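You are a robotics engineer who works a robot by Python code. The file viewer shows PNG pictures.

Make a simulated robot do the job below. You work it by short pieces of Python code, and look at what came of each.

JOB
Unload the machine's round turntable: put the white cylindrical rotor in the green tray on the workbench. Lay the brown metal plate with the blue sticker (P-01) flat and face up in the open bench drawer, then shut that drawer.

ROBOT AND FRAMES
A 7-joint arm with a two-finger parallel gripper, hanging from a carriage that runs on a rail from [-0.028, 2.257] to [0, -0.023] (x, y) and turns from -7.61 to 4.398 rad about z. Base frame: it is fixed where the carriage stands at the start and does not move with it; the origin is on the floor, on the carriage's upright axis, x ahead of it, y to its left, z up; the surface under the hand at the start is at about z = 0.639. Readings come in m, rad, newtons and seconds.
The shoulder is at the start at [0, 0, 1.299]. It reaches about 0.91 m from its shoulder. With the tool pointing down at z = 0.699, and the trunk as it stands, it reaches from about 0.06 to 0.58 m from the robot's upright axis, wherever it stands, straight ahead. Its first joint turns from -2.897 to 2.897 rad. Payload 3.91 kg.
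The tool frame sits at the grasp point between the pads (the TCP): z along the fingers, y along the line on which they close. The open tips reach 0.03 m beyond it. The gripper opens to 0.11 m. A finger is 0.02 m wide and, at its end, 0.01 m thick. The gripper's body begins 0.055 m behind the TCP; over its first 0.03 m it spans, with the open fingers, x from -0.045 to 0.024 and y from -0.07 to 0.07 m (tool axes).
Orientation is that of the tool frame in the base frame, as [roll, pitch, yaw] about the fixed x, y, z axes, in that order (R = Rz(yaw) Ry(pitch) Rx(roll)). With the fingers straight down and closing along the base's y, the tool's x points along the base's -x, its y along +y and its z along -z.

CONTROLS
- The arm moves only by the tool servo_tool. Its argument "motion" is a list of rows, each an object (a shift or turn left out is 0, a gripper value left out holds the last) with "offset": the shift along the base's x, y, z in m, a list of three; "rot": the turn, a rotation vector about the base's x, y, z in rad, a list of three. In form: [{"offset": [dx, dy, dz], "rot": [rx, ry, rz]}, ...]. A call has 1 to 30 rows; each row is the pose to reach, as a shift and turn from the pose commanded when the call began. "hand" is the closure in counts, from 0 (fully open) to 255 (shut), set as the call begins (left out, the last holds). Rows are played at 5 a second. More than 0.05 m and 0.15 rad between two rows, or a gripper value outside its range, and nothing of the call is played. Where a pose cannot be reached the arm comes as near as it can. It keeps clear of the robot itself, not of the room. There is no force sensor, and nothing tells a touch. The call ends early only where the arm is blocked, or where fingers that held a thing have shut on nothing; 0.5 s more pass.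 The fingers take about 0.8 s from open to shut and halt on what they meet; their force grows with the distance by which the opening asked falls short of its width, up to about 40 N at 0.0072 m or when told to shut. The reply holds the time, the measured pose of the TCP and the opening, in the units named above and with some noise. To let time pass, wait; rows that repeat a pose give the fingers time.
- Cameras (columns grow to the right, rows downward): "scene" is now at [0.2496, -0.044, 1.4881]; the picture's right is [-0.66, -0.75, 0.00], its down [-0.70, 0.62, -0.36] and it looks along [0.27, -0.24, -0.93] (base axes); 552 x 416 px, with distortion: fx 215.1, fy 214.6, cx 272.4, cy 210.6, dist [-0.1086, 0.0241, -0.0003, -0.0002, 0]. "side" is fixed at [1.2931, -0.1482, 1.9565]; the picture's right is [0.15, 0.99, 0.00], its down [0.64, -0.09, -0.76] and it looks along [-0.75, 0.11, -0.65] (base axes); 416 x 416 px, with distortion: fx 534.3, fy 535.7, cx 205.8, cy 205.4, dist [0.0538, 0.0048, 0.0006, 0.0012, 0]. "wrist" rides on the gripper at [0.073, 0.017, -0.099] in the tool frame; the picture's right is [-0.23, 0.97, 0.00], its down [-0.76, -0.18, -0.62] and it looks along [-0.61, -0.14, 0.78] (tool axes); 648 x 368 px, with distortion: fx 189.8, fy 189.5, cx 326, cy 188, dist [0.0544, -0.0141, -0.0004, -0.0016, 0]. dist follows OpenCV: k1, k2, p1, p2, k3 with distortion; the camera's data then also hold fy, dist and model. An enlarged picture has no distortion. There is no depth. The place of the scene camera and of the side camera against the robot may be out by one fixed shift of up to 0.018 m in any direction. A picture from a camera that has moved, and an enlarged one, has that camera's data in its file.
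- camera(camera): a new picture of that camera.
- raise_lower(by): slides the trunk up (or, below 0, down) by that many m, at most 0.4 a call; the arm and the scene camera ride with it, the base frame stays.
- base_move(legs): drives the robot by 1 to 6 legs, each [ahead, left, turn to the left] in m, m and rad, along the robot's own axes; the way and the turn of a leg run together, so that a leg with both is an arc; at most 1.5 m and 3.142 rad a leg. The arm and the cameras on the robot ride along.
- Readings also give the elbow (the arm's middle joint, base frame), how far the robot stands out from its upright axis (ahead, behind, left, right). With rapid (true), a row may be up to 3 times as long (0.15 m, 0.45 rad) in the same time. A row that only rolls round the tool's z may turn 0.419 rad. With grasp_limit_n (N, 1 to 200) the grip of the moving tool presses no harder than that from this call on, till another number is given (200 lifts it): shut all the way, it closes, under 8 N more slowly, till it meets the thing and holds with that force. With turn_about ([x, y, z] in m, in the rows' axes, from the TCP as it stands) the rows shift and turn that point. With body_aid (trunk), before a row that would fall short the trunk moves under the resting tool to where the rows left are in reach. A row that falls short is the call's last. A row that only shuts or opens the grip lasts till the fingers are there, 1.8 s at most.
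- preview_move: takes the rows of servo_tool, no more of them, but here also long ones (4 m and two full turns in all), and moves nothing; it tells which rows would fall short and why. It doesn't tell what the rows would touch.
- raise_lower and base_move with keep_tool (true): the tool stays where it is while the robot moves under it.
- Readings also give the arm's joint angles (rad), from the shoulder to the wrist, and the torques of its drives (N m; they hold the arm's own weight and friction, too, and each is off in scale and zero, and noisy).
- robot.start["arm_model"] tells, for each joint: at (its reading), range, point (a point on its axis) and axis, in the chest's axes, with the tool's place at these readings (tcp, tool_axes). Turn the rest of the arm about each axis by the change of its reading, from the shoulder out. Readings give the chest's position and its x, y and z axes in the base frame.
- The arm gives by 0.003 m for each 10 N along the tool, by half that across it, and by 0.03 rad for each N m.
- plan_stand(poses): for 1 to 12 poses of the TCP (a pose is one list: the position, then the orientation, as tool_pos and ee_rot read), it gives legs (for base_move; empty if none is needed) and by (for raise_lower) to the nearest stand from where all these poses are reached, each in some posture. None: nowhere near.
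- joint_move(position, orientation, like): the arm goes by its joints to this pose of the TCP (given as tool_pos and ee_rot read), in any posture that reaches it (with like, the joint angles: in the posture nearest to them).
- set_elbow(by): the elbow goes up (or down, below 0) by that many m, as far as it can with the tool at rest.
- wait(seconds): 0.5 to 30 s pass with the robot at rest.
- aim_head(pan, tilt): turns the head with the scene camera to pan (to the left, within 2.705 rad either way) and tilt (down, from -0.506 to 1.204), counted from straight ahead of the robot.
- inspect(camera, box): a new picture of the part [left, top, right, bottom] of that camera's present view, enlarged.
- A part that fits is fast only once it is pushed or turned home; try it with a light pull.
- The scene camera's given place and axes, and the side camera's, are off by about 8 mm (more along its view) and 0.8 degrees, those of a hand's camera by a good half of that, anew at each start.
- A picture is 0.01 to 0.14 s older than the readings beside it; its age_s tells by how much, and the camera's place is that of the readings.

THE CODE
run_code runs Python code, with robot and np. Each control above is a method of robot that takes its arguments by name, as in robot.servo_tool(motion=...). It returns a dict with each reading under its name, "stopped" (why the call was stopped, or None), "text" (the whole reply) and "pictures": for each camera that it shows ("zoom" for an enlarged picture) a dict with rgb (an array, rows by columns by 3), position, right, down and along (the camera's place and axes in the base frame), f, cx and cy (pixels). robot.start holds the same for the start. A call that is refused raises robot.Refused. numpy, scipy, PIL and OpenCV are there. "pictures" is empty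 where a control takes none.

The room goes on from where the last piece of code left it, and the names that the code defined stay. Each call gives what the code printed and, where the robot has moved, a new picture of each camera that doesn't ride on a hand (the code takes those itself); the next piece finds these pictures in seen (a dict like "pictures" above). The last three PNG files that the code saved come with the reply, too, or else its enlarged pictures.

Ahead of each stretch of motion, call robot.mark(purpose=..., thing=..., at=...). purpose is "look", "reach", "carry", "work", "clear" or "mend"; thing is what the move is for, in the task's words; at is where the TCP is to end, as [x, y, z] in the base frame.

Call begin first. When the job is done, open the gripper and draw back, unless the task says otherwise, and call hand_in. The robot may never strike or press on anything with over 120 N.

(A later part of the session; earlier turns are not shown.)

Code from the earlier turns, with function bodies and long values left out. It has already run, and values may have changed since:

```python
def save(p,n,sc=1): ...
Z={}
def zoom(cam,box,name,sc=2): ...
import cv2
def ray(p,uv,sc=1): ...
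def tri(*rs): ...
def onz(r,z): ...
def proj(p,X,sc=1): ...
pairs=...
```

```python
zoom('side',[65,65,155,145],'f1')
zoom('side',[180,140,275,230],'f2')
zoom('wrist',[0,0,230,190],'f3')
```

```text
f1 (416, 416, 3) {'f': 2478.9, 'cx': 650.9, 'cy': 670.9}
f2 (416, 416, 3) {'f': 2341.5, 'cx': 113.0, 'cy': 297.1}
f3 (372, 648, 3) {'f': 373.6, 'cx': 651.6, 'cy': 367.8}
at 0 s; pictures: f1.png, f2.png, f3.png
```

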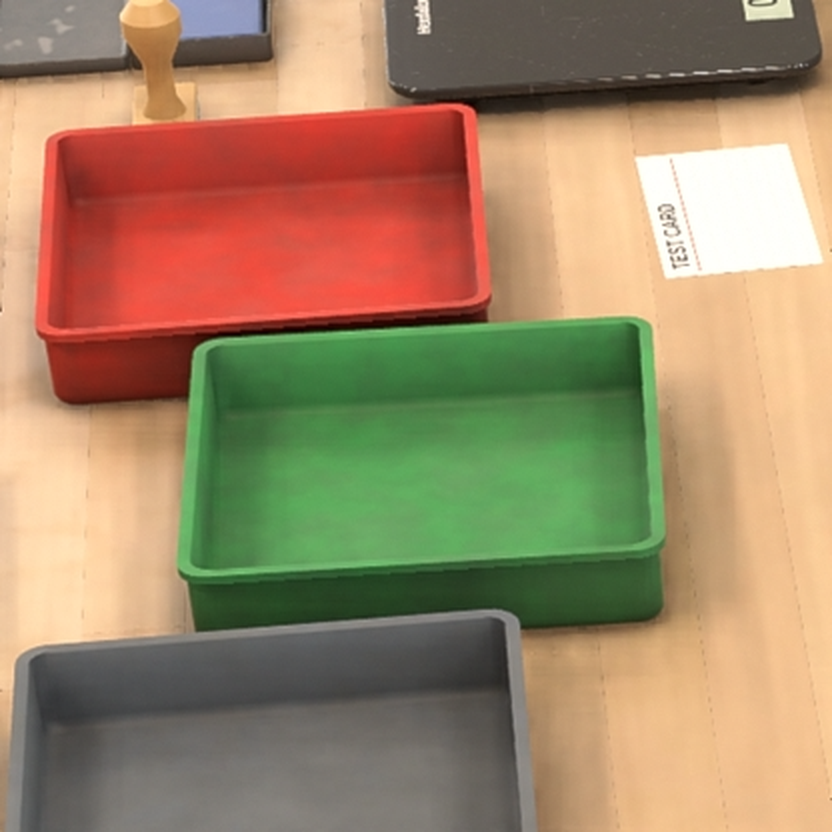

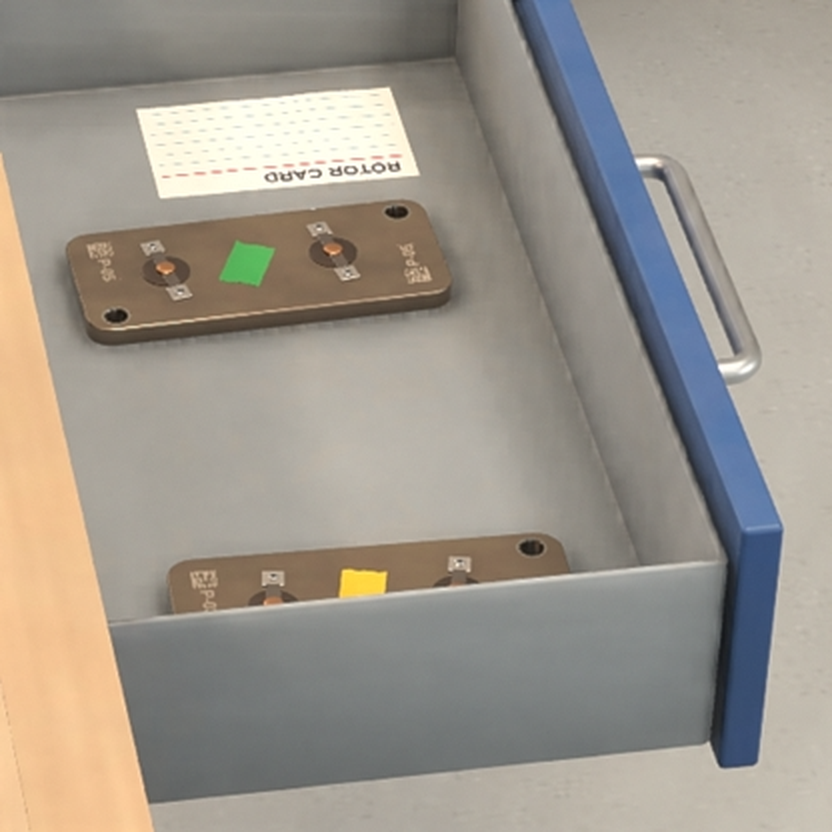

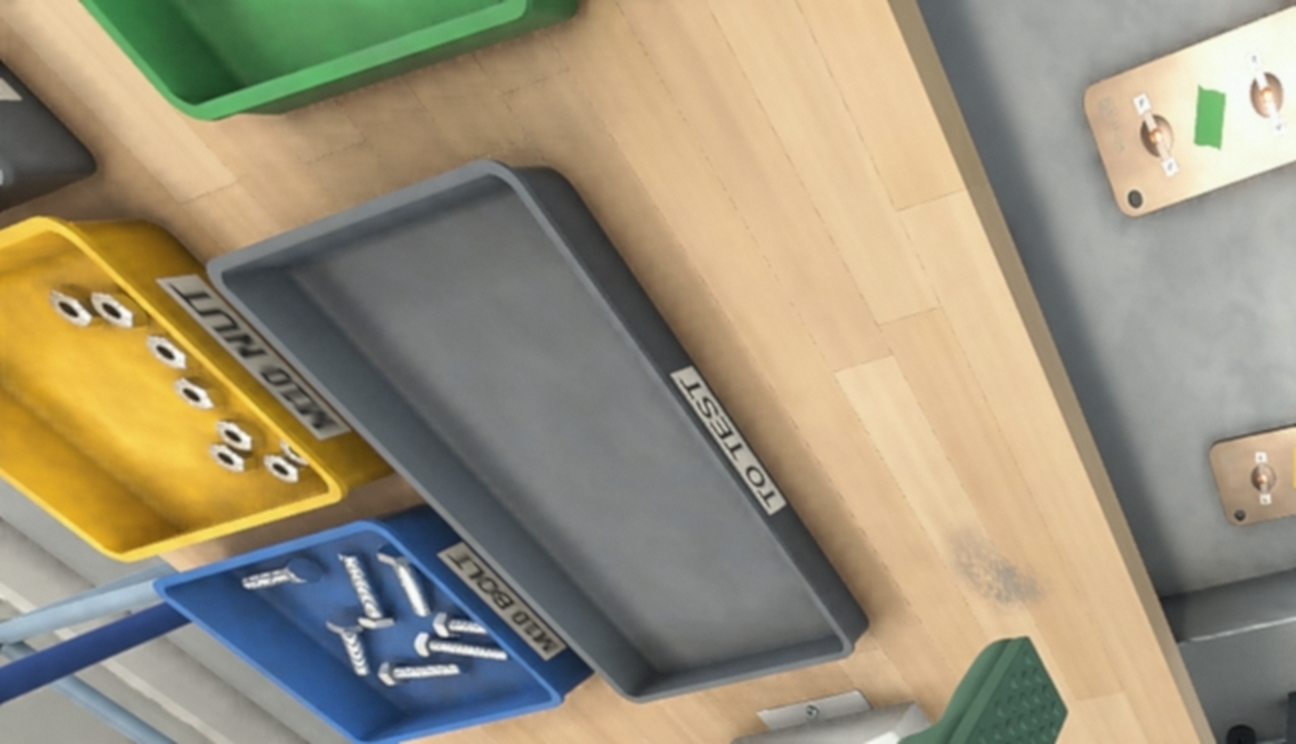

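```python
Z['sc0']=robot.start['pictures']['scene'];Z['sd0']=robot.start['pictures']['side'];Z['w0']=robot.start['pictures']['wrist']
robot.mark(purpose='look',thing="the machine's round turntable",at=robot.start['tool_pos'])
r=robot.aim_head(pan=0.45,tilt=0.8)
print(r['text'])
Z['sc1']=robot.camera(camera='scene')['pictures']['scene']
print({a:b for a,b in Z['sc1'].items() if a!='rgb'})
save(Z['sc1'],'sc1.png',2)
zoom('side',[340,205,416,295],'g1')
```

```text
time: 1.8
tool_pos: [-0.3502, 0.188, 1.2158]
ee_rot: [-3.141, 0.0, 3.141]
gripper_width: 0.1101
joint angles: [-1.709, 1.445, -1.136, 2.089, 1.681, -2.011, -2.487]
joint torques: [0.23, 23.62, 10.52, -1.17, 0.11, -0.13, 0.12]
elbow: [-0.0827, 0.3491, 1.2712]
trunk travel left (down, up): [-0.222, 0.358]
robot x, y, heading: [0.0021, 0.0032, 0.001]
stands out: [0.328, 0.452, 0.423, 0.094]
chest position: [0.0005, 0.0002, 1.2991]
chest axes: [[1.0, 0.0, 0.0], [0.0, 1.0, 0.0], [0.0, 0.0, 1.0]]
head pan, tilt: [0.452, 0.801]
{'position': array([0.2904, 0.0438, 1.5218]), 'right': array([ 0.4366, -0.8997,  0.    ]), 'down': array([-0.6461, -0.3135, -0.6959]), 'along': array([ 0.6261,  0.3038, -0.7181]), 'f': 215.1, 'cx': 272.4, 'cy': 210.6, 'fy': 214.6, 'dist': array([-0.1086,  0.0241, -0.0003, -0.0002,  0.    ]), 'model': 'radial', 'age_s': 0.048}
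g1 (416, 416, 3) {'f': 2490.2, 'cx': -564.7, 'cy': 1.8}
at 2 s; pictures: scene, side, sc1.png, g1.png
```

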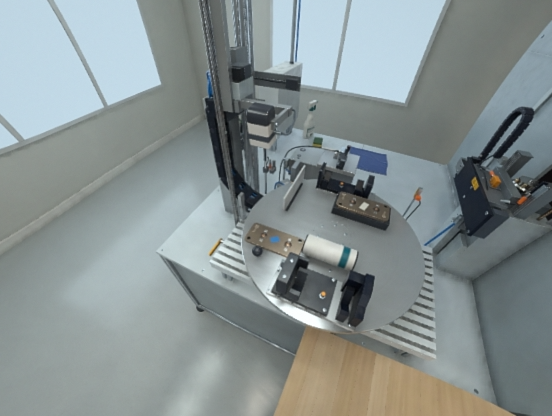

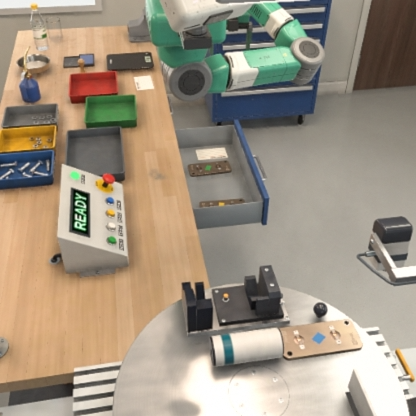

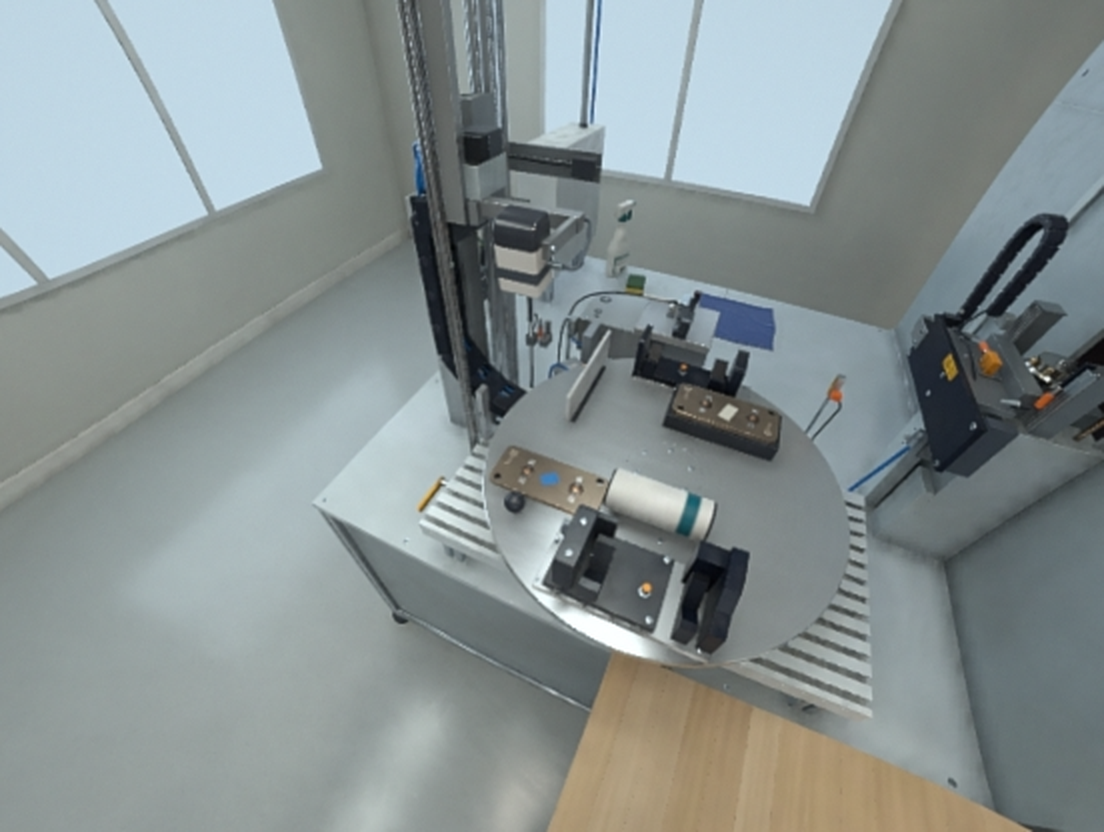

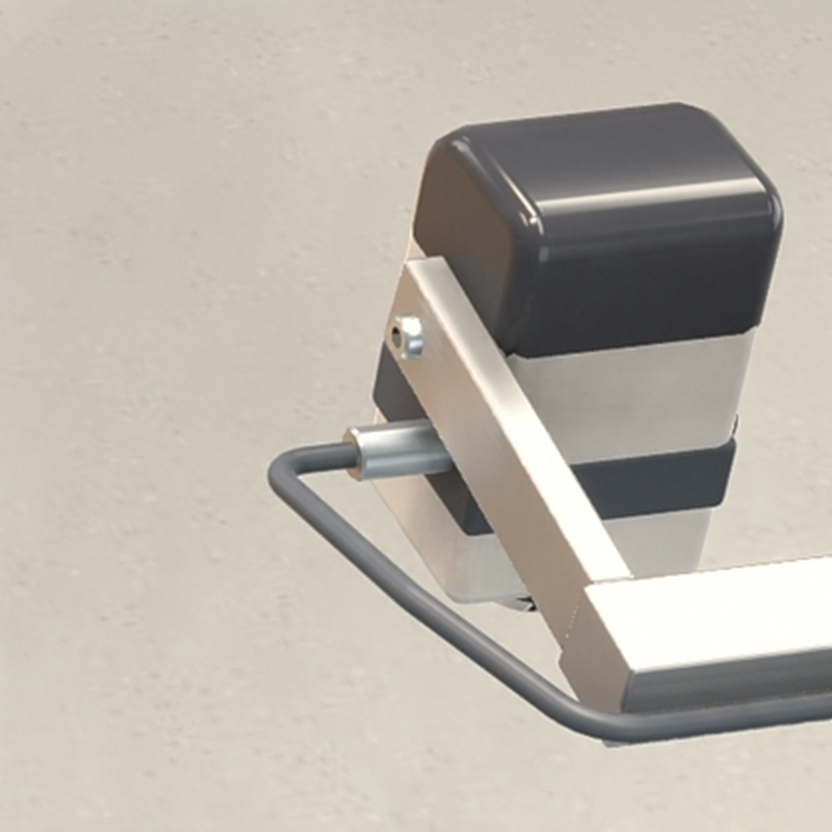

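```python
zoom('scene',[215,85,315,165],'h1')
zoom('scene',[230,205,330,280],'h2')
zoom('scene',[280,215,390,300],'h3')
```

```text
h1 (417, 552, 3) {'f': 1046.7, 'cx': 313.8, 'cy': 640.5}
h2 (417, 552, 3) {'f': 1165.5, 'cx': 233.5, 'cy': 31.6}
h3 (417, 552, 3) {'f': 996.8, 'cx': -28.9, 'cy': -20.4}
at 2 s; pictures: h1.png, h2.png, h3.png
```

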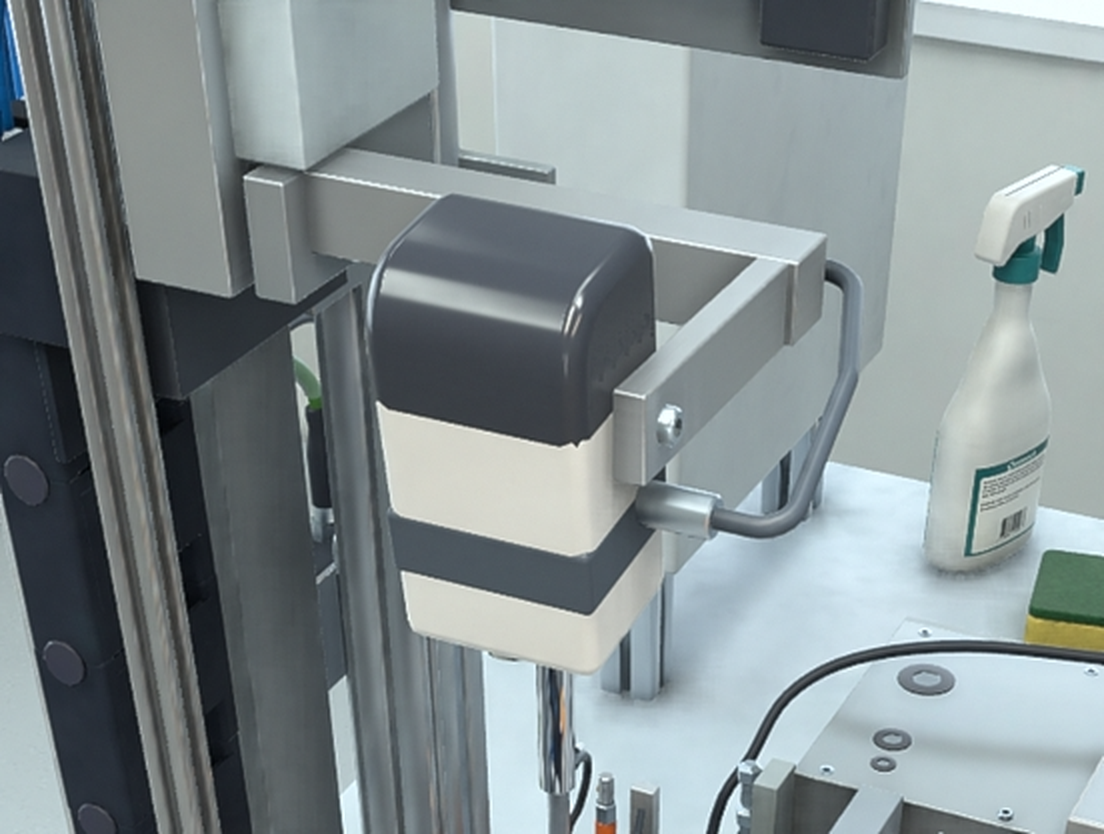

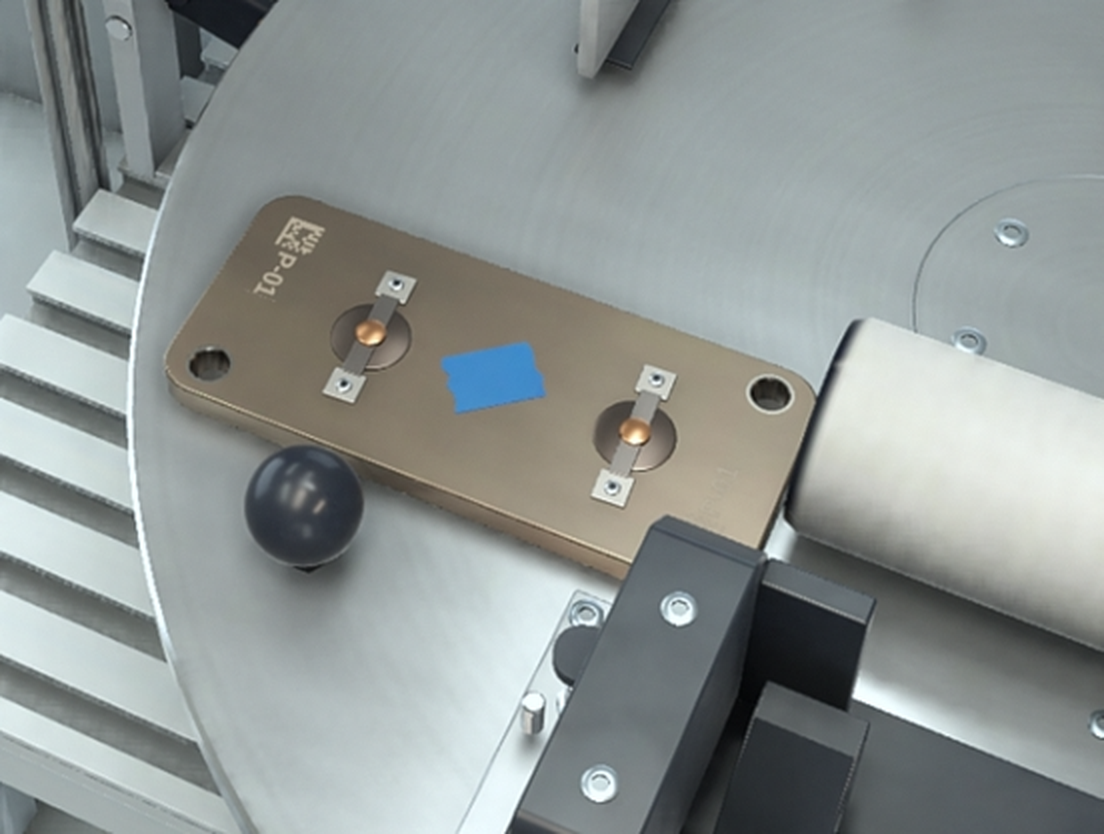

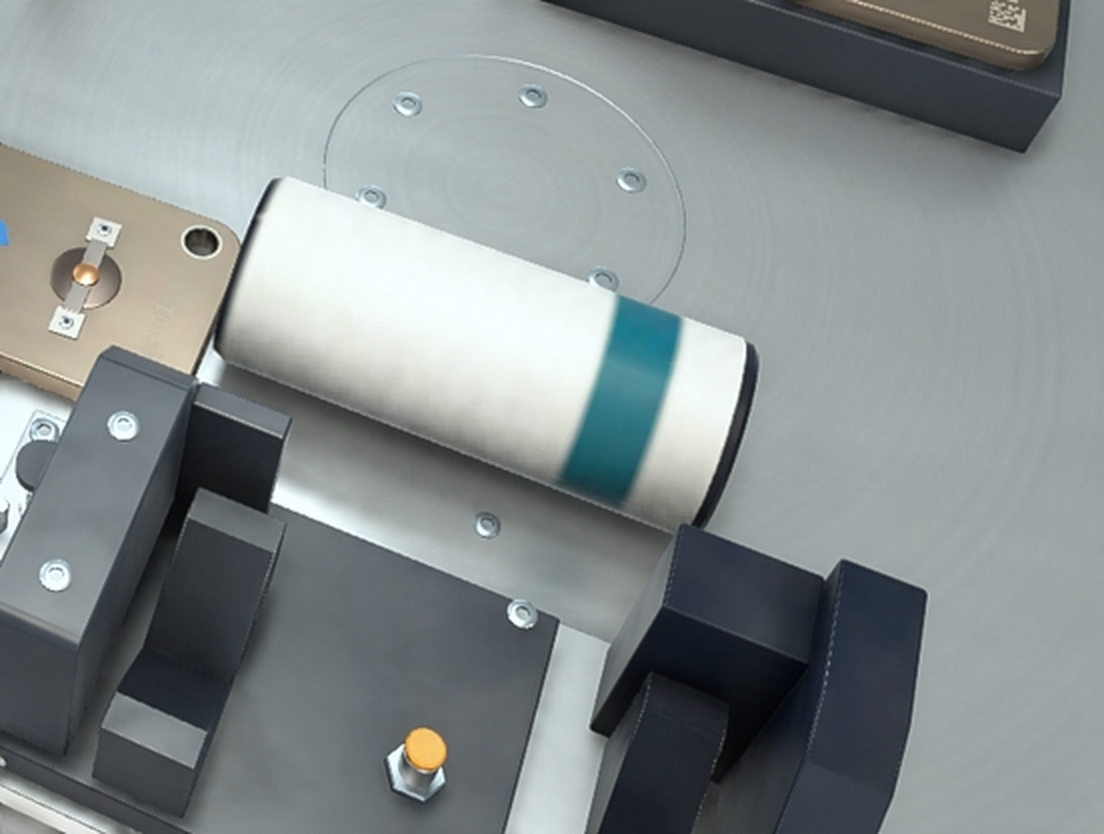

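```python
from scipy.optimize import least_squares
from scipy.spatial.transform import Rotation as Rot
CAM={}
for n in 'a1 b1 c1 c2 d1 h1 h2 h3 sc0 sc1'.split(): CAM[n]='scene'
for n in 'a2 a3 b2 b3 c3 d2 f1 f2 g1 sd0'.split(): CAM[n]='side'
for n in 'd3 e1 e2 e3 f3 w0'.split(): CAM[n]='wrist'
SC={n:2 for n in CAM}; SC.update(a1=1,a2=1,a3=1,sc0=2.5,sd0=2.5)
def zoom(cam,box,name,sc=2):
    p=robot.inspect(camera=cam,box=[int(b) for b in box])['pictures']['zoom']; Z[name]=p; CAM[name]=cam; SC[name]=sc
    save(p,name+'.png',sc); return None
def shot(cam,name,sc=2):
    p=robot.camera(camera=cam)['pictures'][cam]; Z[name]=p; CAM[name]=cam; SC[name]=sc
    save(p,name+'.png',sc); return None
OBS={
'stud_o':dict(b1=(371,499),b2=(525,409),h2=(370,333)),
'stud_i':dict(b1=(676,287),b2=(211,456),h2=(635,431)),
'hole_o':dict(b1=(278,690),b2=(627,307),h2=(208,363)),
'hole_i':dict(b1=(731,142),b2=(131,578),h2=(770,393)),
'ball':dict(b1=(505,657),b2=(401,193),h2=(304,506)),
's1':dict(b1=(336,447),b2=(557,474),h2=(396,285)),
's2':dict(b1=(412,553),b2=(495,348),h2=(343,385)),
's3':dict(b1=(640,238),b2=(240,520),h2=(656,380)),
's4':dict(b2=(184,393),h2=(612,487)),
'fs_a':dict(b2=(105,268),h2=(586,612)),
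'ft1':dict(b1=(788,356),c3=(671,310),h2=(679,608)),
'ft2':dict(b1=(893,513),c3=(635,204),h2=(599,783)),
'orange':dict(c2=(637,351),c3=(351,385),h3=(426,746)),
'fp1':dict(c2=(601,212),c3=(336,557),h3=(522,613)),
'fp2':dict(c2=(755,405),c3=(288,354)),
'hub1':dict(b3=(654,716),h3=(371,197)),
'hub2':dict(b3=(322,763),h3=(602,279)),
'bg':dict(d1=(222,273),d2=(498,549)),'by':dict(d1=(394,445),d2=(490,362)),'bb':dict(d1=(486,537),d2=(487,277)),'br':dict(d1=(652,677),d2=(476,122)),
'lamp':dict(d1=(803,520),d2=(241,107),d3=(490,505)),
'pscrew':dict(d1=(176,169),d2=(398,775)),
'dc1':dict(d1=(379,108),d2=(200,497)),'dc2':dict(d1=(295,183),d2=(346,538)),'dc3':dict(d1=(701,399),d2=(214,189)),'dc4':dict(d1=(601,474),d2=(346,230)),
'pc':dict(d1=(962,543),d2=(153,28),d3=(316,480)),
'l1':dict(d1=(718,505),d2=(285,160),d3=(583,506)),'l2':dict(d1=(697,518),d2=(309,167),d3=(601,495)),'l3':dict(d1=(800,582),d2=(286,99),d3=(509,442)),'l4':dict(d1=(781,595),d2=(310,106),d3=(535,430)),
'p5a':dict(e2=(323,334),f2=(165,267)),'p5b':dict(e2=(572,241),f2=(333,247)),'p5ha':dict(e2=(276,476),f2=(116,316)),'p5hb':dict(e2=(667,77),f2=(396,212)),
'p3hb':dict(e3=(763,189),f2=(531,547)),'p3s1':dict(e3=(472,275),f2=(273,577)),'p3s2':dict(e3=(680,232),f2=(459,563)),
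'df1':dict(e3=(1034,582),f2=(781,526)),'df2':dict(e3=(992,589),f2=(743,531)),
'rd_s':dict(g1=(398,337),h1=(674,426)),'rd_c1':dict(g1=(408,260),h1=(644,398)),'rd_c2':dict(g1=(630,671),h1=(826,234)),
}
CI={'scene':0,'side':6,'wrist':12}
CAL=np.zeros(21)
def corr(n,cal=None):
    cal=CAL if cal is None else cal
    p=dict(Z[n]); i=CI[CAM[n]]
    R=np.array([p['right'],p['down'],p['along']]).T
    pos=np.array(p['position'])+R@cal[i:i+3]+(cal[18:21] if CAM[n]!='wrist' else 0)
    R=R@Rot.from_rotvec(cal[i+3:i+6]).as_matrix()
    p.update(position=pos,right=R[:,0],down=R[:,1],along=R[:,2]); return p
def R_(n,uv): return ray(corr(n),uv,SC[n])
def P_(n,X): return proj(corr(n),X,SC[n])
SIG=np.array([.004,.004,.007,.008,.008,.008]*2+[.0025,.0025,.004,.005,.005,.005]+[.008]*3)
LEVEL=[('hole_o','hole_i'),('stud_o','stud_i'),('s1','s2'),('s3','s4'),('s1','s4'),('ft1','ft2'),('fp1','fp2'),('hub1','hub2'),('bg','bb'),('dc1','dc3'),('dc2','dc4'),('p5ha','p5hb'),('p5hb','p3hb')]
EXTRA=[lambda P:(np.linalg.norm(P['hole_o']-P['hole_i'])-np.linalg.norm(P['p5ha']-P['p5hb']))/.0005]
def ba():
    global CAL,PT
    names=[k for k in OBS if len(OBS[k])>1]
    X0=[tri(*[R_(n,uv) for n,uv in OBS[k].items()])[0] for k in names]
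    ims={n for k in names for n in OBS[k]}
    def f(x,det=False):
        cal=x[:21];P=dict(zip(names,x[21:].reshape(-1,3)));C={n:corr(n,cal) for n in ims}
        res=list(cal/SIG);D=[]
        for k in names:
            for n,uv in OBS[k].items():
                e=proj(C[n],P[k],SC[n])-uv
                sg=np.hypot(1.2,C[n]['f']*SC[n]*(0.0002 if CAM[n]=='side' else .0012))
                res+=list(e/sg);D.append((k,n,e/sg))
        res+=[(P[a][2]-P[b][2])/.0004 for a,b in LEVEL]+[g(P) for g in EXTRA]
        return D if det else np.array(res)
    o=least_squares(f,np.r_[CAL,np.ravel(X0)],loss='soft_l1',f_scale=2,x_scale=.01)
    CAL=o.x[:21];PT=dict(zip(names,o.x[21:].reshape(-1,3)))
    cov=np.linalg.inv(o.jac.T@o.jac);sd=np.sqrt(np.diag(cov))
    print('cost',o.cost,'n',len(o.fun)-len(o.x));print(CAL.reshape(-1,3))
    for k,n,e in f(o.x,True):
        if np.abs(e).max()>2.5: print('big',k,n,e)
    return dict(zip(names,sd[21:].reshape(-1,3)))
sd=ba()
for k in PT: print(k,PT[k],sd[k])
```

```text
cost 13.006874424863437 n 94
[[-0.005  -0.004  -0.0031]
 [-0.0066  0.0108  0.0001]
 [ 0.0018  0.0021  0.0039]
 [ 0.0014  0.009  -0.0015]
 [-0.0003 -0.0001 -0.0017]
 [ 0.0003  0.0003 -0.0031]
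 [ 0.0056  0.0022 -0.0049]]
stud_o [0.645  0.2433 0.9944] [0.0066 0.0044 0.0045]
stud_i [0.6468 0.1634 0.9943] [0.0066 0.0044 0.0045]
hole_o [0.6174 0.2799 0.992 ] [0.0065 0.0044 0.0046]
hole_i [0.6761 0.1354 0.9921] [0.0067 0.0044 0.0045]
ball [0.5822 0.2309 1.0023] [0.0063 0.0043 0.0045]
s1 [0.6639 0.2448 0.9938] [0.0066 0.0044 0.0045]
s2 [0.626  0.2421 0.9939] [0.0065 0.0044 0.0045]
s3 [0.6654 0.1649 0.9938] [0.0066 0.0044 0.0045]
s4 [0.6277 0.1621 0.9938] [0.0065 0.0043 0.0045]
fs_a [0.589  0.1526 0.9955] [0.0064 0.0043 0.0045]
ft1 [0.5558 0.1205 1.0724] [0.0062 0.0042 0.0043]
ft2 [0.5106 0.1201 1.0725] [0.0061 0.0041 0.0043]
orange [0.5313 0.0251 1.0246] [0.0061 0.0042 0.0044]
fp1 [0.5862 0.0109 1.0091] [0.0063 0.0043 0.0044]
fp2 [0.5022 0.01   1.009 ] [0.006  0.0042 0.0044]
hub1 [0.725  0.0915 0.9827] [0.0069 0.0045 0.0045]
hub2 [0.7255 0.0135 0.9827] [0.0069 0.0045 0.0045]
bg [ 0.1605 -0.2333  0.8813] [0.0049 0.0043 0.0046]
by [ 0.0405 -0.2345  0.8808] [0.0046 0.0043 0.0047]
bb [-0.0184 -0.2348  0.8812] [0.0045 0.0043 0.0046]
br [-0.0924 -0.235   0.9125] [0.0044 0.0043 0.0047]
lamp [-0.0929 -0.3382  0.9321] [0.0042 0.0046 0.0044]
pscrew [ 0.2125 -0.2831  0.8088] [0.0052 0.0045 0.0049]
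dc1 [ 0.1704 -0.3454  0.9354] [0.005  0.0047 0.0045]
dc2 [ 0.1701 -0.2922  0.9054] [0.005  0.0045 0.0045]
dc3 [-0.0288 -0.3472  0.9354] [0.0045 0.0046 0.0045]
dc4 [-0.0298 -0.2942  0.9055] [0.0045 0.0044 0.0045]
pc [-0.1371 -0.3763  0.9482] [0.0042 0.0047 0.0044]
l1 [-0.0699 -0.3199  0.9172] [0.0043 0.0045 0.0045]
l2 [-0.07   -0.3104  0.9122] [0.0043 0.0045 0.0045]
l3 [-0.1151 -0.3206  0.918 ] [0.0042 0.0045 0.0044]
l4 [-0.1152 -0.3107  0.913 ] [0.0041 0.0045 0.0044]
p5a [-0.4515  0.1059  0.6549] [0.0041 0.0037 0.0056]
p5b [-0.4552  0.1859  0.6554] [0.0041 0.0036 0.0056]
p5ha [-0.4212  0.0785  0.6518] [0.0041 0.0037 0.0055]
p5hb [-0.4838  0.2214  0.6519] [0.0041 0.0036 0.0055]
p3hb [-0.2294  0.2343  0.6519] [0.0039 0.0036 0.0055]
p3s1 [-0.2235  0.1197  0.6538] [0.004  0.0036 0.0054]
p3s2 [-0.2213  0.2009  0.6537] [0.0039 0.0036 0.0054]
df1 [-0.1023  0.305   0.7586] [0.004  0.0035 0.0049]
df2 [-0.1024  0.2897  0.7578] [0.004  0.0035 0.0049]
rd_s [0.7001 0.2312 1.3238] [0.0068 0.0045 0.0042]
rd_c1 [0.6906 0.2348 1.3334] [0.0068 0.0045 0.0042]
rd_c2 [0.7908 0.2329 1.3336] [0.0072 0.0046 0.0042]
at 2 s; pictures: none, as the robot has not moved
```

```python
def T(**k): 
    X,e=tri(*[R_(n,uv) for n,uv in k.items()]); return X,np.round(max(e),4)
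def onplane(r,ax,val):
    o,d=r; return o+d*(val-o[ax])/d[ax]
print('reader')
print('conn end',T(g1=(355,453),h1=(714,516)))
print('cable bend',T(g1=(280,470),h1=(790,520)))
print('cable bend2',T(g1=(600,720),h1=(850,285)))
print('band corner far',onplane(R_('g1',(470,535)),1,0.242))
print('bottom near corner',T(g1=(375,475),h1=(592,672)))
print('bottom far corner',onplane(R_('g1',(455,600)),1,0.243),onplane(R_('h1',(663,570)),1,0.243))
print('lens',T(g1=(520,605),h1=(510,655)))
print('rotor')
def tang(n,a,b):
    o,d1=R_(n,a);_,d2=R_(n,b);nn=np.cross(d1,d2);return o,nn/np.linalg.norm(nn)
L=[tang('b3',(110,342),(660,266)),tang('b3',(135,603),(705,521)),tang('h3',(290,178),(742,341)),tang('h3',(228,362),(670,532)),tang('c1',(135,530),(640,202)),tang('c1',(400,680),(740,434))]
def f(x):
    A=np.array([x[0],-.03,x[1]]);B=np.array([x[2],.12,x[3]])
    return [abs((P-o)@nn)-x[4] for o,nn in L for P in (A,B)]
o=least_squares(f,[.66,1.01,.66,1.01,.03]);print(o.x,np.round(o.fun,4))
print('rotor end hole',onz(R_('b3',(97,474)),o.x[1]))
print('ends top',onz(R_('b3',(728,400)),1.038),onz(R_('h3',(242,245)),1.04),onz(R_('h3',(756,390)),1.04))
print('plate')
for uv in [(330,200),(790,368),(200,400),(620,560),(255,215),(172,345),(812,410),(775,520)]: print(uv,onz(R_('h2',uv),0.992))
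print('fixture')
print(T(c3=(727,352),h2=(652,528)),T(c3=(653,362),h2=(752,566)),T(c3=(568,403),h2=(876,598)),T(c3=(262,466),h3=(684,525)),T(c3=(146,455),h3=(842,560)))
print('base corner',T(c3=(795,556),h2=(576,590)), onz(R_('c3',(88,652)),0.994))
print('divider',T(b2=(693,703),h2=(580,-60)), onz(R_('h2',(585,76)),0.98))
print('green tray')
print(T(f1=(180,578),f3=(200,120)),T(f1=(20,652),f3=(207,265)),T(f1=(517,612),f3=(495,158)))
for z in (0.855,):
  for uv in [(177,580),(665,548),(652,315),(194,340)]: print(z,onz(R_('f1',uv),z))
for uv in [(660,618),(215,412),(635,390)]: print(onz(R_('f1',uv),0.805))
print('bench edge',onz(R_('e1',(215,0)),0.803),onz(R_('e1',(520,740)),0.803),onz(R_('c2',(877,546)),0.803))
zoom('side',[140,0,335,110],'arm0')
```

```text
reader
conn end (array([0.7073, 0.2245, 1.3022]), np.float64(0.0003))
cable bend (array([0.7109, 0.2081, 1.3035]), np.float64(0.0008))
cable bend2 (array([0.7926, 0.2279, 1.3233]), np.float64(0.0015))
band corner far [0.723  0.242  1.2945]
bottom near corner (array([0.6845, 0.244 , 1.2704]), np.float64(0.0005))
bottom far corner [0.723  0.243  1.2772] [0.722  0.243  1.2779]
lens (array([0.7043, 0.2724, 1.2544]), np.float64(0.0039))
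rotor
[0.6616 1.0118 0.6593 1.0118 0.0298] [-0.0002 -0.0001 -0.0002 -0.0001 -0.001   0.0004  0.0002 -0.0003  0.0001
  0.0008 -0.001   0.0015]
rotor end hole [ 0.6613 -0.0285  1.0118]
ends top [0.6808 0.1153 1.038 ] [0.6457 0.1162 1.04  ] [ 0.6614 -0.0293  1.04  ]
plate
(330, 200) [0.6852 0.2776 0.992 ]
(790, 368) [0.6868 0.133  0.992 ]
(200, 400) [0.6055 0.2762 0.992 ]
(620, 560) [0.6091 0.1519 0.992 ]
(255, 215) [0.6704 0.2949 0.992 ]
(172, 345) [0.6185 0.2927 0.992 ]
(812, 410) [0.6759 0.1226 0.992 ]
(775, 520) [0.6382 0.1196 0.992 ]
fixture
(array([0.5733, 0.1338, 1.0704]), np.float64(0.0002)) (array([0.5739, 0.1101, 1.0704]), np.float64(0.0003)) (array([0.5815, 0.0825, 1.065 ]), np.float64(0.0002)) (array([ 0.5934, -0.015 ,  1.0671]), np.float64(0.0003)) (array([ 0.5933, -0.0497,  1.0782]), np.float64(0.0))
base corner (array([0.5951, 0.1583, 0.9932]), np.float64(0.0002)) [ 0.5992 -0.0691  0.994 ]
divider (array([0.7628, 0.2321, 1.0504]), np.float64(0.001)) [0.7757 0.2336 0.98  ]
green tray
(array([-0.5577, -0.3275,  0.8383]), np.float64(0.0028)) (array([-0.5098, -0.3922,  0.8379]), np.float64(0.0023)) (array([-0.51  , -0.1902,  0.8424]), np.float64(0.0011))
0.855 [-0.5329 -0.3279  0.855 ]
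0.855 [-0.5298 -0.1257  0.855 ]
0.855 [-0.7323 -0.1204  0.855 ]
0.855 [-0.7378 -0.3242  0.855 ]
[-0.556  -0.1302  0.805 ]
[-0.7617 -0.3219  0.805 ]
[-0.7551 -0.1309  0.805 ]
bench edge [-0.5166  0.017   0.803 ] [-0.1097  0.0157  0.803 ] [0.5212 0.0282 0.803 ]
at 2 s; pictures: arm0.png
```

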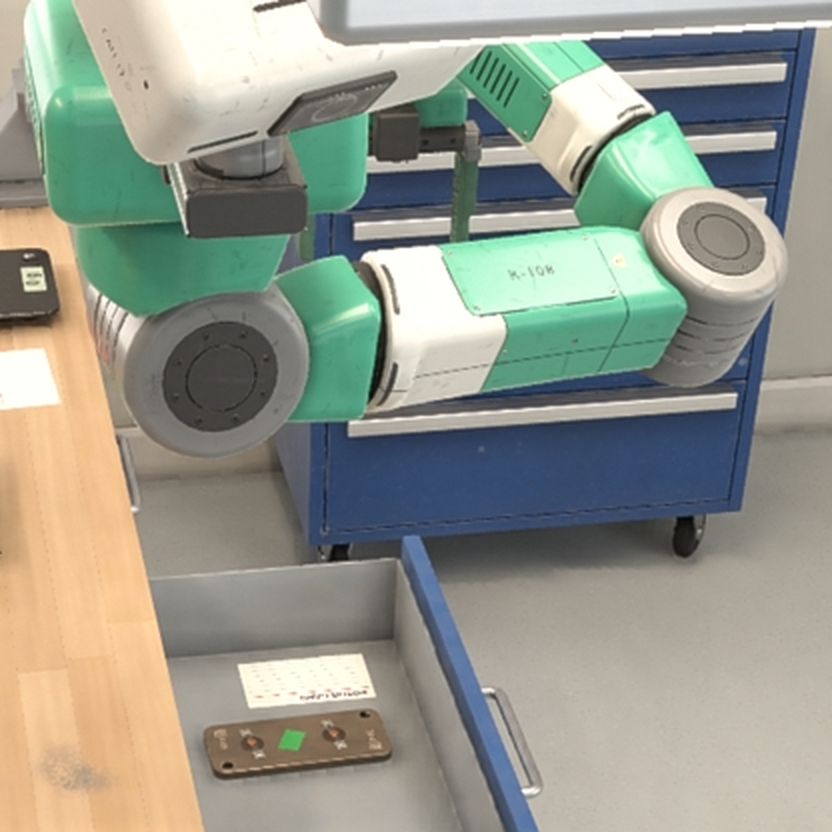

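```python
from scipy.interpolate import PchipInterpolator
def ori(yaw,lean=(0,0,0)):
    return Rot.from_rotvec(lean)*Rot.from_euler('xyz',[np.pi,0,yaw])
ST=dict(p=np.array(robot.start['tool_pos']),R=Rot.from_euler('xyz',robot.start['ee_rot']))
def sync(r):
    ST['p']=np.array(r['tool_pos']);ST['R']=Rot.from_euler('xyz',r['ee_rot'])
def rows(poses):
    return [dict(offset=[float(v) for v in p-ST['p']],rot=[float(v) for v in (R*ST['R'].inv()).as_rotvec()]) for p,R in poses]
def resample(fn,step=.045,rstep=.13,ease=True,N=600):
    ts=np.linspace(0,1,N);Ps=[fn(t) for t in ts]
    d=np.r_[0,np.cumsum([max(np.linalg.norm(b[0]-a[0])/step,(b[1]*a[1].inv()).magnitude()/rstep) for a,b in zip(Ps,Ps[1:])])]
    n=int(np.ceil(d[-1]))
    w=np.ones(max(n,1))
    if ease and n>=2: w=np.r_[.35,.7,np.ones(max(n-2,0)),.7,.35]
    s=np.cumsum(w)/w.sum()*d[-1]
    return [fn(t) for t in np.interp(s,d,ts)]
def polar(keys,**kw):
    # keys: az(deg), radius, z, yaw(deg), tilt about tool y (deg)
    K=np.array(keys,float)
    d=np.r_[0,np.cumsum(np.sqrt((np.radians(np.diff(K[:,0]))*K[1:,1])**2+np.diff(K[:,1])**2+np.diff(K[:,2])**2))]
    I=PchipInterpolator(d/d[-1],K)
    def fn(t):
        a,r,z,y,tl=I(t);a=np.radians(a)
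        return np.array([r*np.cos(a),r*np.sin(a),z]),ori(np.radians(y))*Rot.from_rotvec([0,np.radians(tl),0])
    return resample(fn,**kw)
def pk(p,yaw,tl=0): return [np.degrees(np.arctan2(p[1],p[0])),np.hypot(p[0],p[1]),p[2],yaw,tl]
def line(p,R=None,p0=None,R0=None,**kw):
    p0=ST['p'] if p0 is None else np.array(p0);R0=ST['R'] if R0 is None else R0;R=R0 if R is None else R;p=np.array(p,float)
    rv=(R*R0.inv()).as_rotvec()
    return resample(lambda t:(p0+(p-p0)*t,Rot.from_rotvec(rv*t)*R0),N=50,**kw)
def show(r):
    print({k:r[k] for k in ('stopped','time','tool_pos','ee_rot','gripper_width','joint angles','joint torques','elbow','chest position')})
def go(poses,**kw):
    global LAST
    for i in range(0,len(poses),30):
        ch=poses[i:i+30]
        r=robot.servo_tool(motion=rows(ch),**kw);LAST=r
        if r['stopped'] or np.linalg.norm(np.array(r['tool_pos'])-ch[-1][0])>.01:
            print(r['text']);sync(r);return r
        ST['p'],ST['R']=ch[-1]
    show(r);return r
print('pole',onz(R_('sc0',(847,408)),0.803))
p1=polar([pk(ST['p'],180),[90,.44,1.21,72,0],[35,.49,1.20,-35,0],[10,.58,1.18,-82,0],pk([.660,.044,1.135],-89.3)],step=.049,rstep=.147,ease=False)
print(len(p1))
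p2=polar([pk([.660,.044,1.135],-89.3),[-20,.52,1.14,-110,0],[-80,.48,1.12,-170,0],[-140,.58,1.06,-245,0],pk([-.64,-.224,.98],-270),pk([-.64,-.224,.85],-270)])
print(len(p2))
pv=p1[2::3]+[p1[-1]]+p2[2::3]+[p2[-1]]
print(robot.preview_move(motion=rows(pv))['text'])
```

```text
pole [ 0.4283 -0.5363  0.803 ]
34
41
would fall short: row 8, 23, 24, 25, 26 (row 8: joint 7 at its end (1 is at the shoulder); short by 0.075 m and 4.171 rad; the last pose is in reach with the trunk moved by -0.1 m; with body_aid the robot looks for a place from which the rows are in reach)
at 2 s; pictures: scene, side
```

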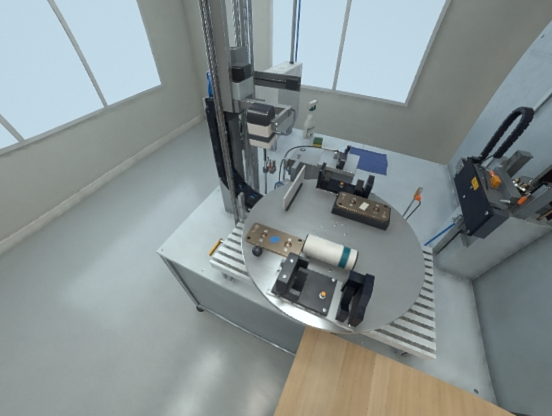

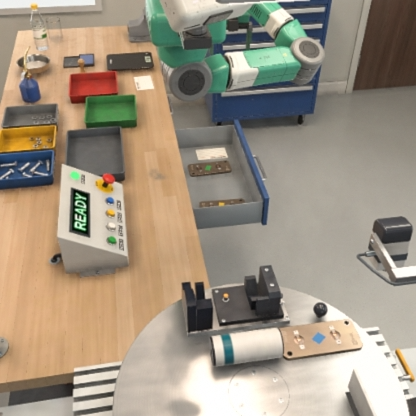

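```python
def rows(poses):
    out=[];prev=np.zeros(3)
    for p,R in poses:
        rv=(R*ST['R'].inv()).as_rotvec();m=np.linalg.norm(rv)
        if m>1e-6: rv=min([rv/m*(m+2*np.pi*k) for k in(-2,-1,0,1)],key=lambda v:np.linalg.norm(v-prev))
        prev=rv;out.append(dict(offset=[float(v) for v in p-ST['p']],rot=[float(v) for v in rv]))
    return out
print(robot.preview_move(motion=rows(pv))['text'])
for i,(p,R) in enumerate(pv): print(i+1,p)
print(robot.plan_stand(poses=[[.66,.044,1.02,np.pi,0,-np.pi/2],[-.64,-.224,.85,np.pi,0,np.pi/2],[.646,.2,1.012,np.pi,0,-np.pi/2],[-.33,.15,.672,np.pi,0,np.pi/2]])['text'])
```

```text
Traceback (most recent call last):
  File "code13", line 8, in <module>
    print(robot.preview_move(motion=rows(pv))['text'])
          ~~~~~~~~~~~~~~~~~~^^^^^^^^^^^^^^^^^
Refused: -7.006094467158837 is not a number from -6.98132 to 6.98132
at 2 s; pictures: none, as the robot has not moved
```

```python
print(robot.preview_move(motion=rows(p1[2::3]+[p1[-1],(np.array([.66,.044,1.02]),p1[-1][1])]))['text'])
print(robot.plan_stand(poses=[[.66,.044,1.02,np.pi,0,-np.pi/2],[-.64,-.224,.85,np.pi,0,np.pi/2],[.646,.2,1.012,np.pi,0,-np.pi/2],[-.33,.15,.672,np.pi,0,np.pi/2]])['text'])
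```

```text
every row is in reach
legs: None
by: None
at 2 s; pictures: scene, side
```

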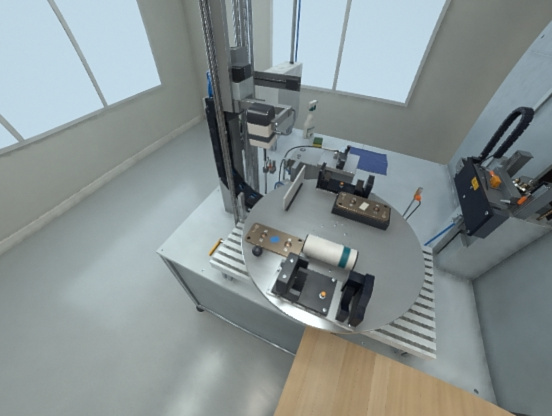

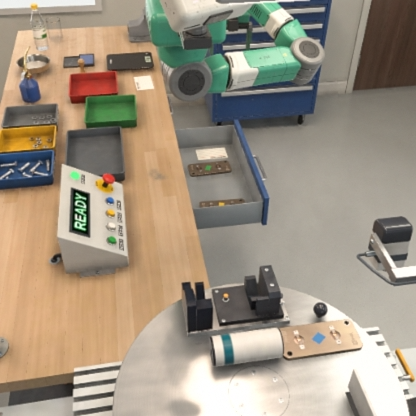

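```python
robot.mark(purpose='reach',thing='white cylindrical rotor',at=[.660,.044,1.02])
r=robot.base_move(legs=[[0,0,-0.8]]);show(r);sync(r);print(r['robot x, y, heading'])
y0=np.degrees(ST['R'].as_euler('xyz')[2])%360
a0=pk(ST['p'],y0);print(a0)
p1=polar([a0,[65,.44,1.21,45,0],[28,.50,1.195,-40,0],[9,.59,1.165,-82,0],pk([.660,.044,1.125],-89.3)],step=.055,rstep=.17)
print(len(p1),robot.preview_move(motion=rows(p1))['text'] if len(p1)<=30 else '')
print(max((b[1]*a[1].inv()).magnitude() for a,b in zip(p1,p1[1:])),max(np.linalg.norm(b[0]-a[0]) for a,b in zip(p1,p1[1:])))
```

```text
{'stopped': None, 'time': 4.3, 'tool_pos': [-0.1043, 0.3848, 1.2154], 'ee_rot': [-3.141, -0.001, 2.328], 'gripper_width': 0.1101, 'joint angles': [-1.709, 1.445, -1.136, 2.089, 1.681, -2.011, -2.489], 'joint torques': [0.1, 24.26, 10.35, -1.21, 0.05, -0.18, 0.13], 'elbow': [0.1943, 0.2983, 1.2708], 'chest position': [0.0005, 0.0002, 1.2991]}
[0.0012, -0.0019, -0.809]
[np.float64(105.16562760075534), np.float64(0.3986847501472811), np.float64(1.2154), np.float64(133.38457470645565), 0]
27 every row is in reach
0.16300715754216843 0.05257024392979637
at 4 s; pictures: scene, side
```

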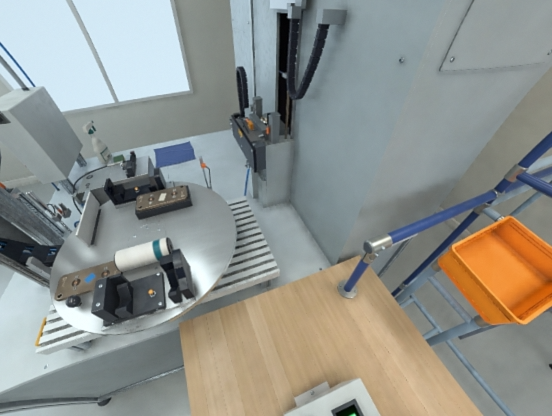

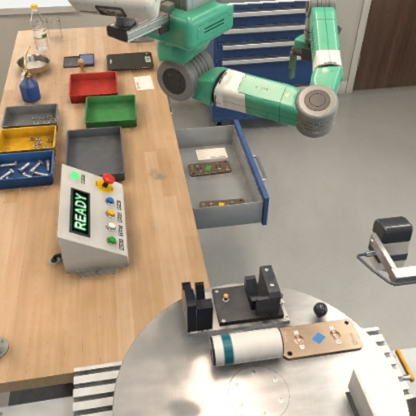

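```python
shot('scene','sc2');zoom('scene',[45,240,145,320],'i1');zoom('scene',[100,225,210,325],'i2')
p1=polar([a0,[65,.44,1.21,45,0],[28,.50,1.195,-40,0],[9,.59,1.165,-82,0],pk([.660,.044,1.125],-89.3)],step=.0495,rstep=.149)
print(len(p1),max((b[1]*a[1].inv()).magnitude() for a,b in zip(p1,p1[1:])),max(np.linalg.norm(b[0]-a[0]) for a,b in zip(p1,p1[1:])))
if len(p1)==31: p1=p1[:-2]+p1[-1:] if np.linalg.norm(p1[-1][0]-p1[-3][0])<.05 else p1
def cnt(w): return int(round(255*(1-w/.11)))
r=go(p1,hand=cnt(.088))
shot('wrist','w1');zoom('side',[130,100,416,400],'j1')
```

```text
30 0.14518758370336268 0.048152693358607154
{'stopped': None, 'time': 10.9, 'tool_pos': [0.6581, 0.0425, 1.1261], 'ee_rot': [3.14, 0.004, -1.557], 'gripper_width': 0.0882, 'joint angles': [-0.428, 1.623, -1.571, 0.915, 1.616, -1.602, -1.058], 'joint torques': [0.6, 35.62, 8.92, -1.03, -0.01, -0.07, 0.17], 'elbow': [0.3415, -0.0982, 1.3199], 'chest position': [0.0005, 0.0002, 1.2989]}
at 11 s; pictures: scene, side, i2.png, w1.png, j1.png
```

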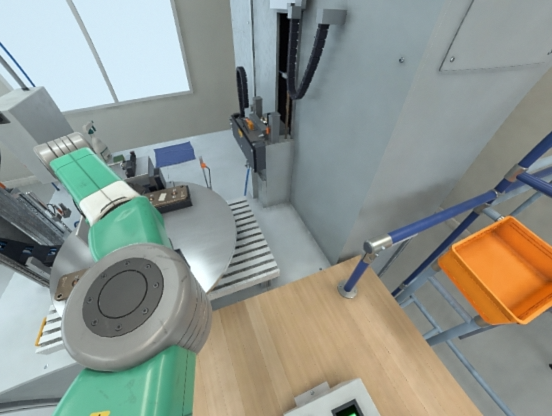

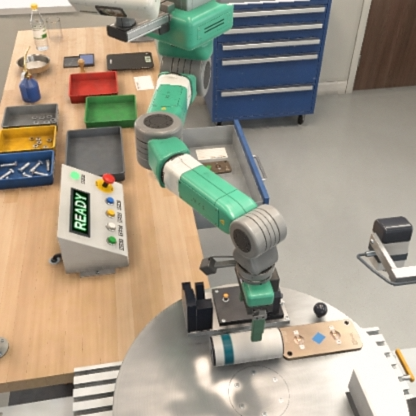

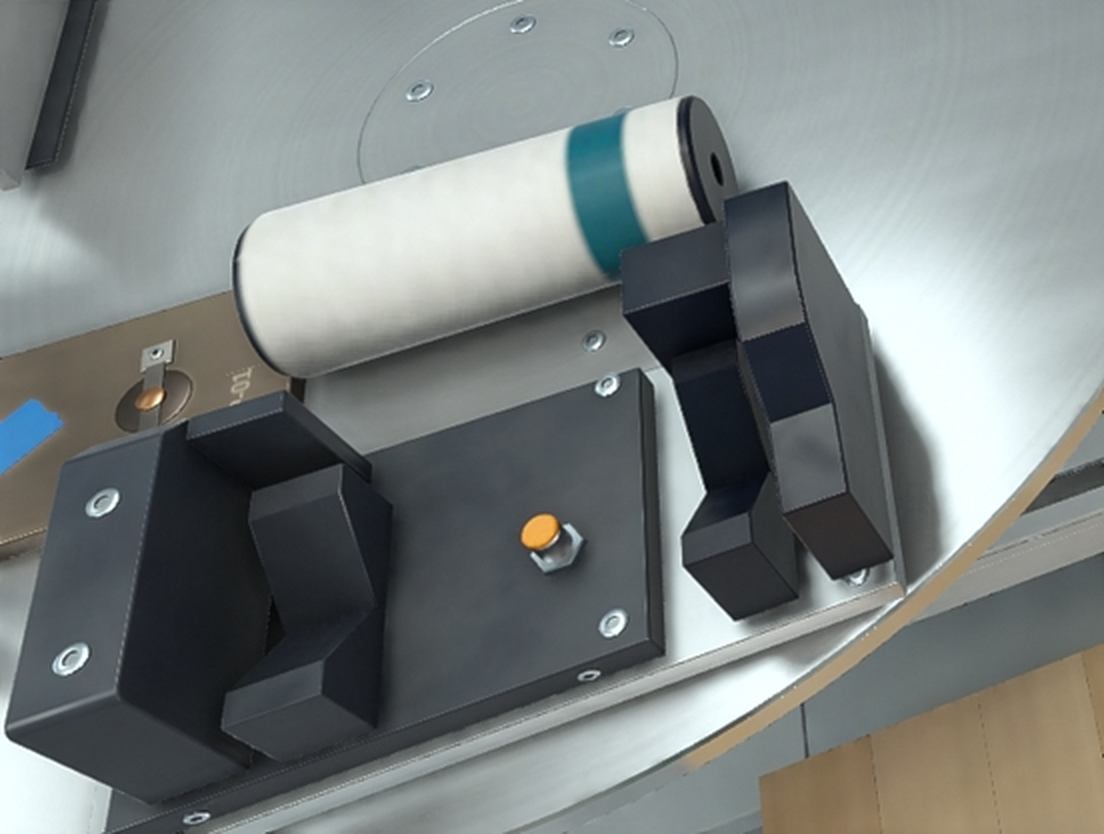

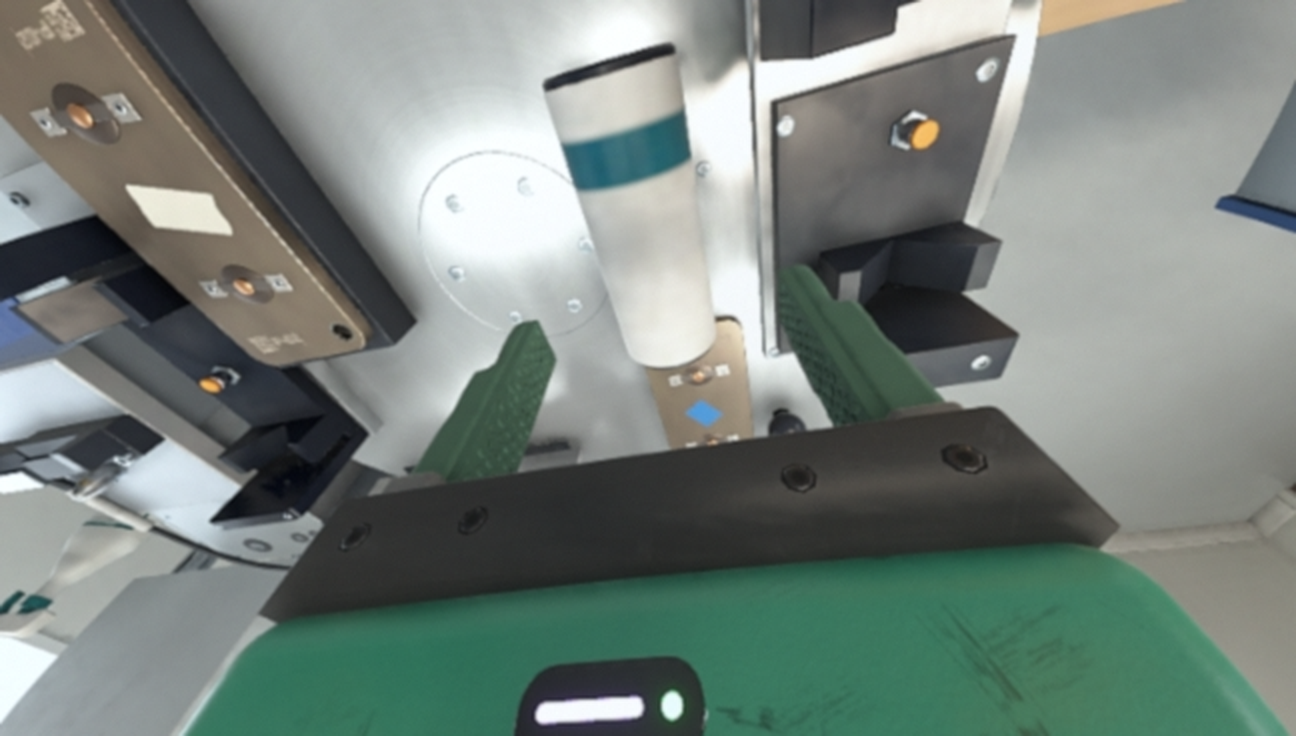

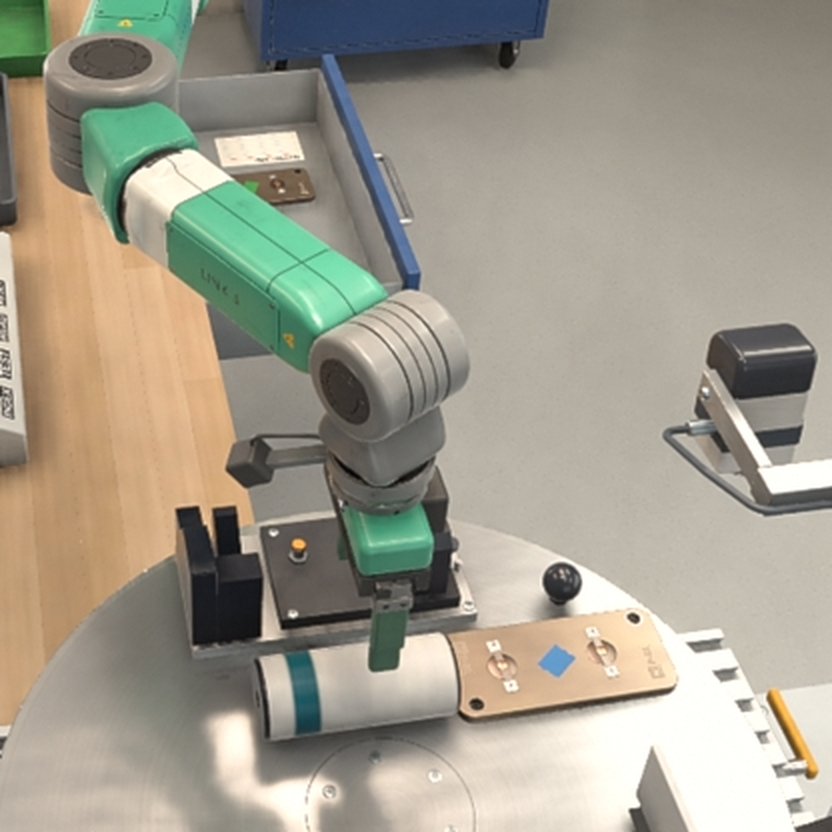

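```python
zoom('wrist',[340,10,540,200],'k1');zoom('wrist',[240,120,420,230],'k2');zoom('side',[195,240,305,350],'k3')
```

```text
at 11 s; pictures: k1.png, k2.png, k3.png
```

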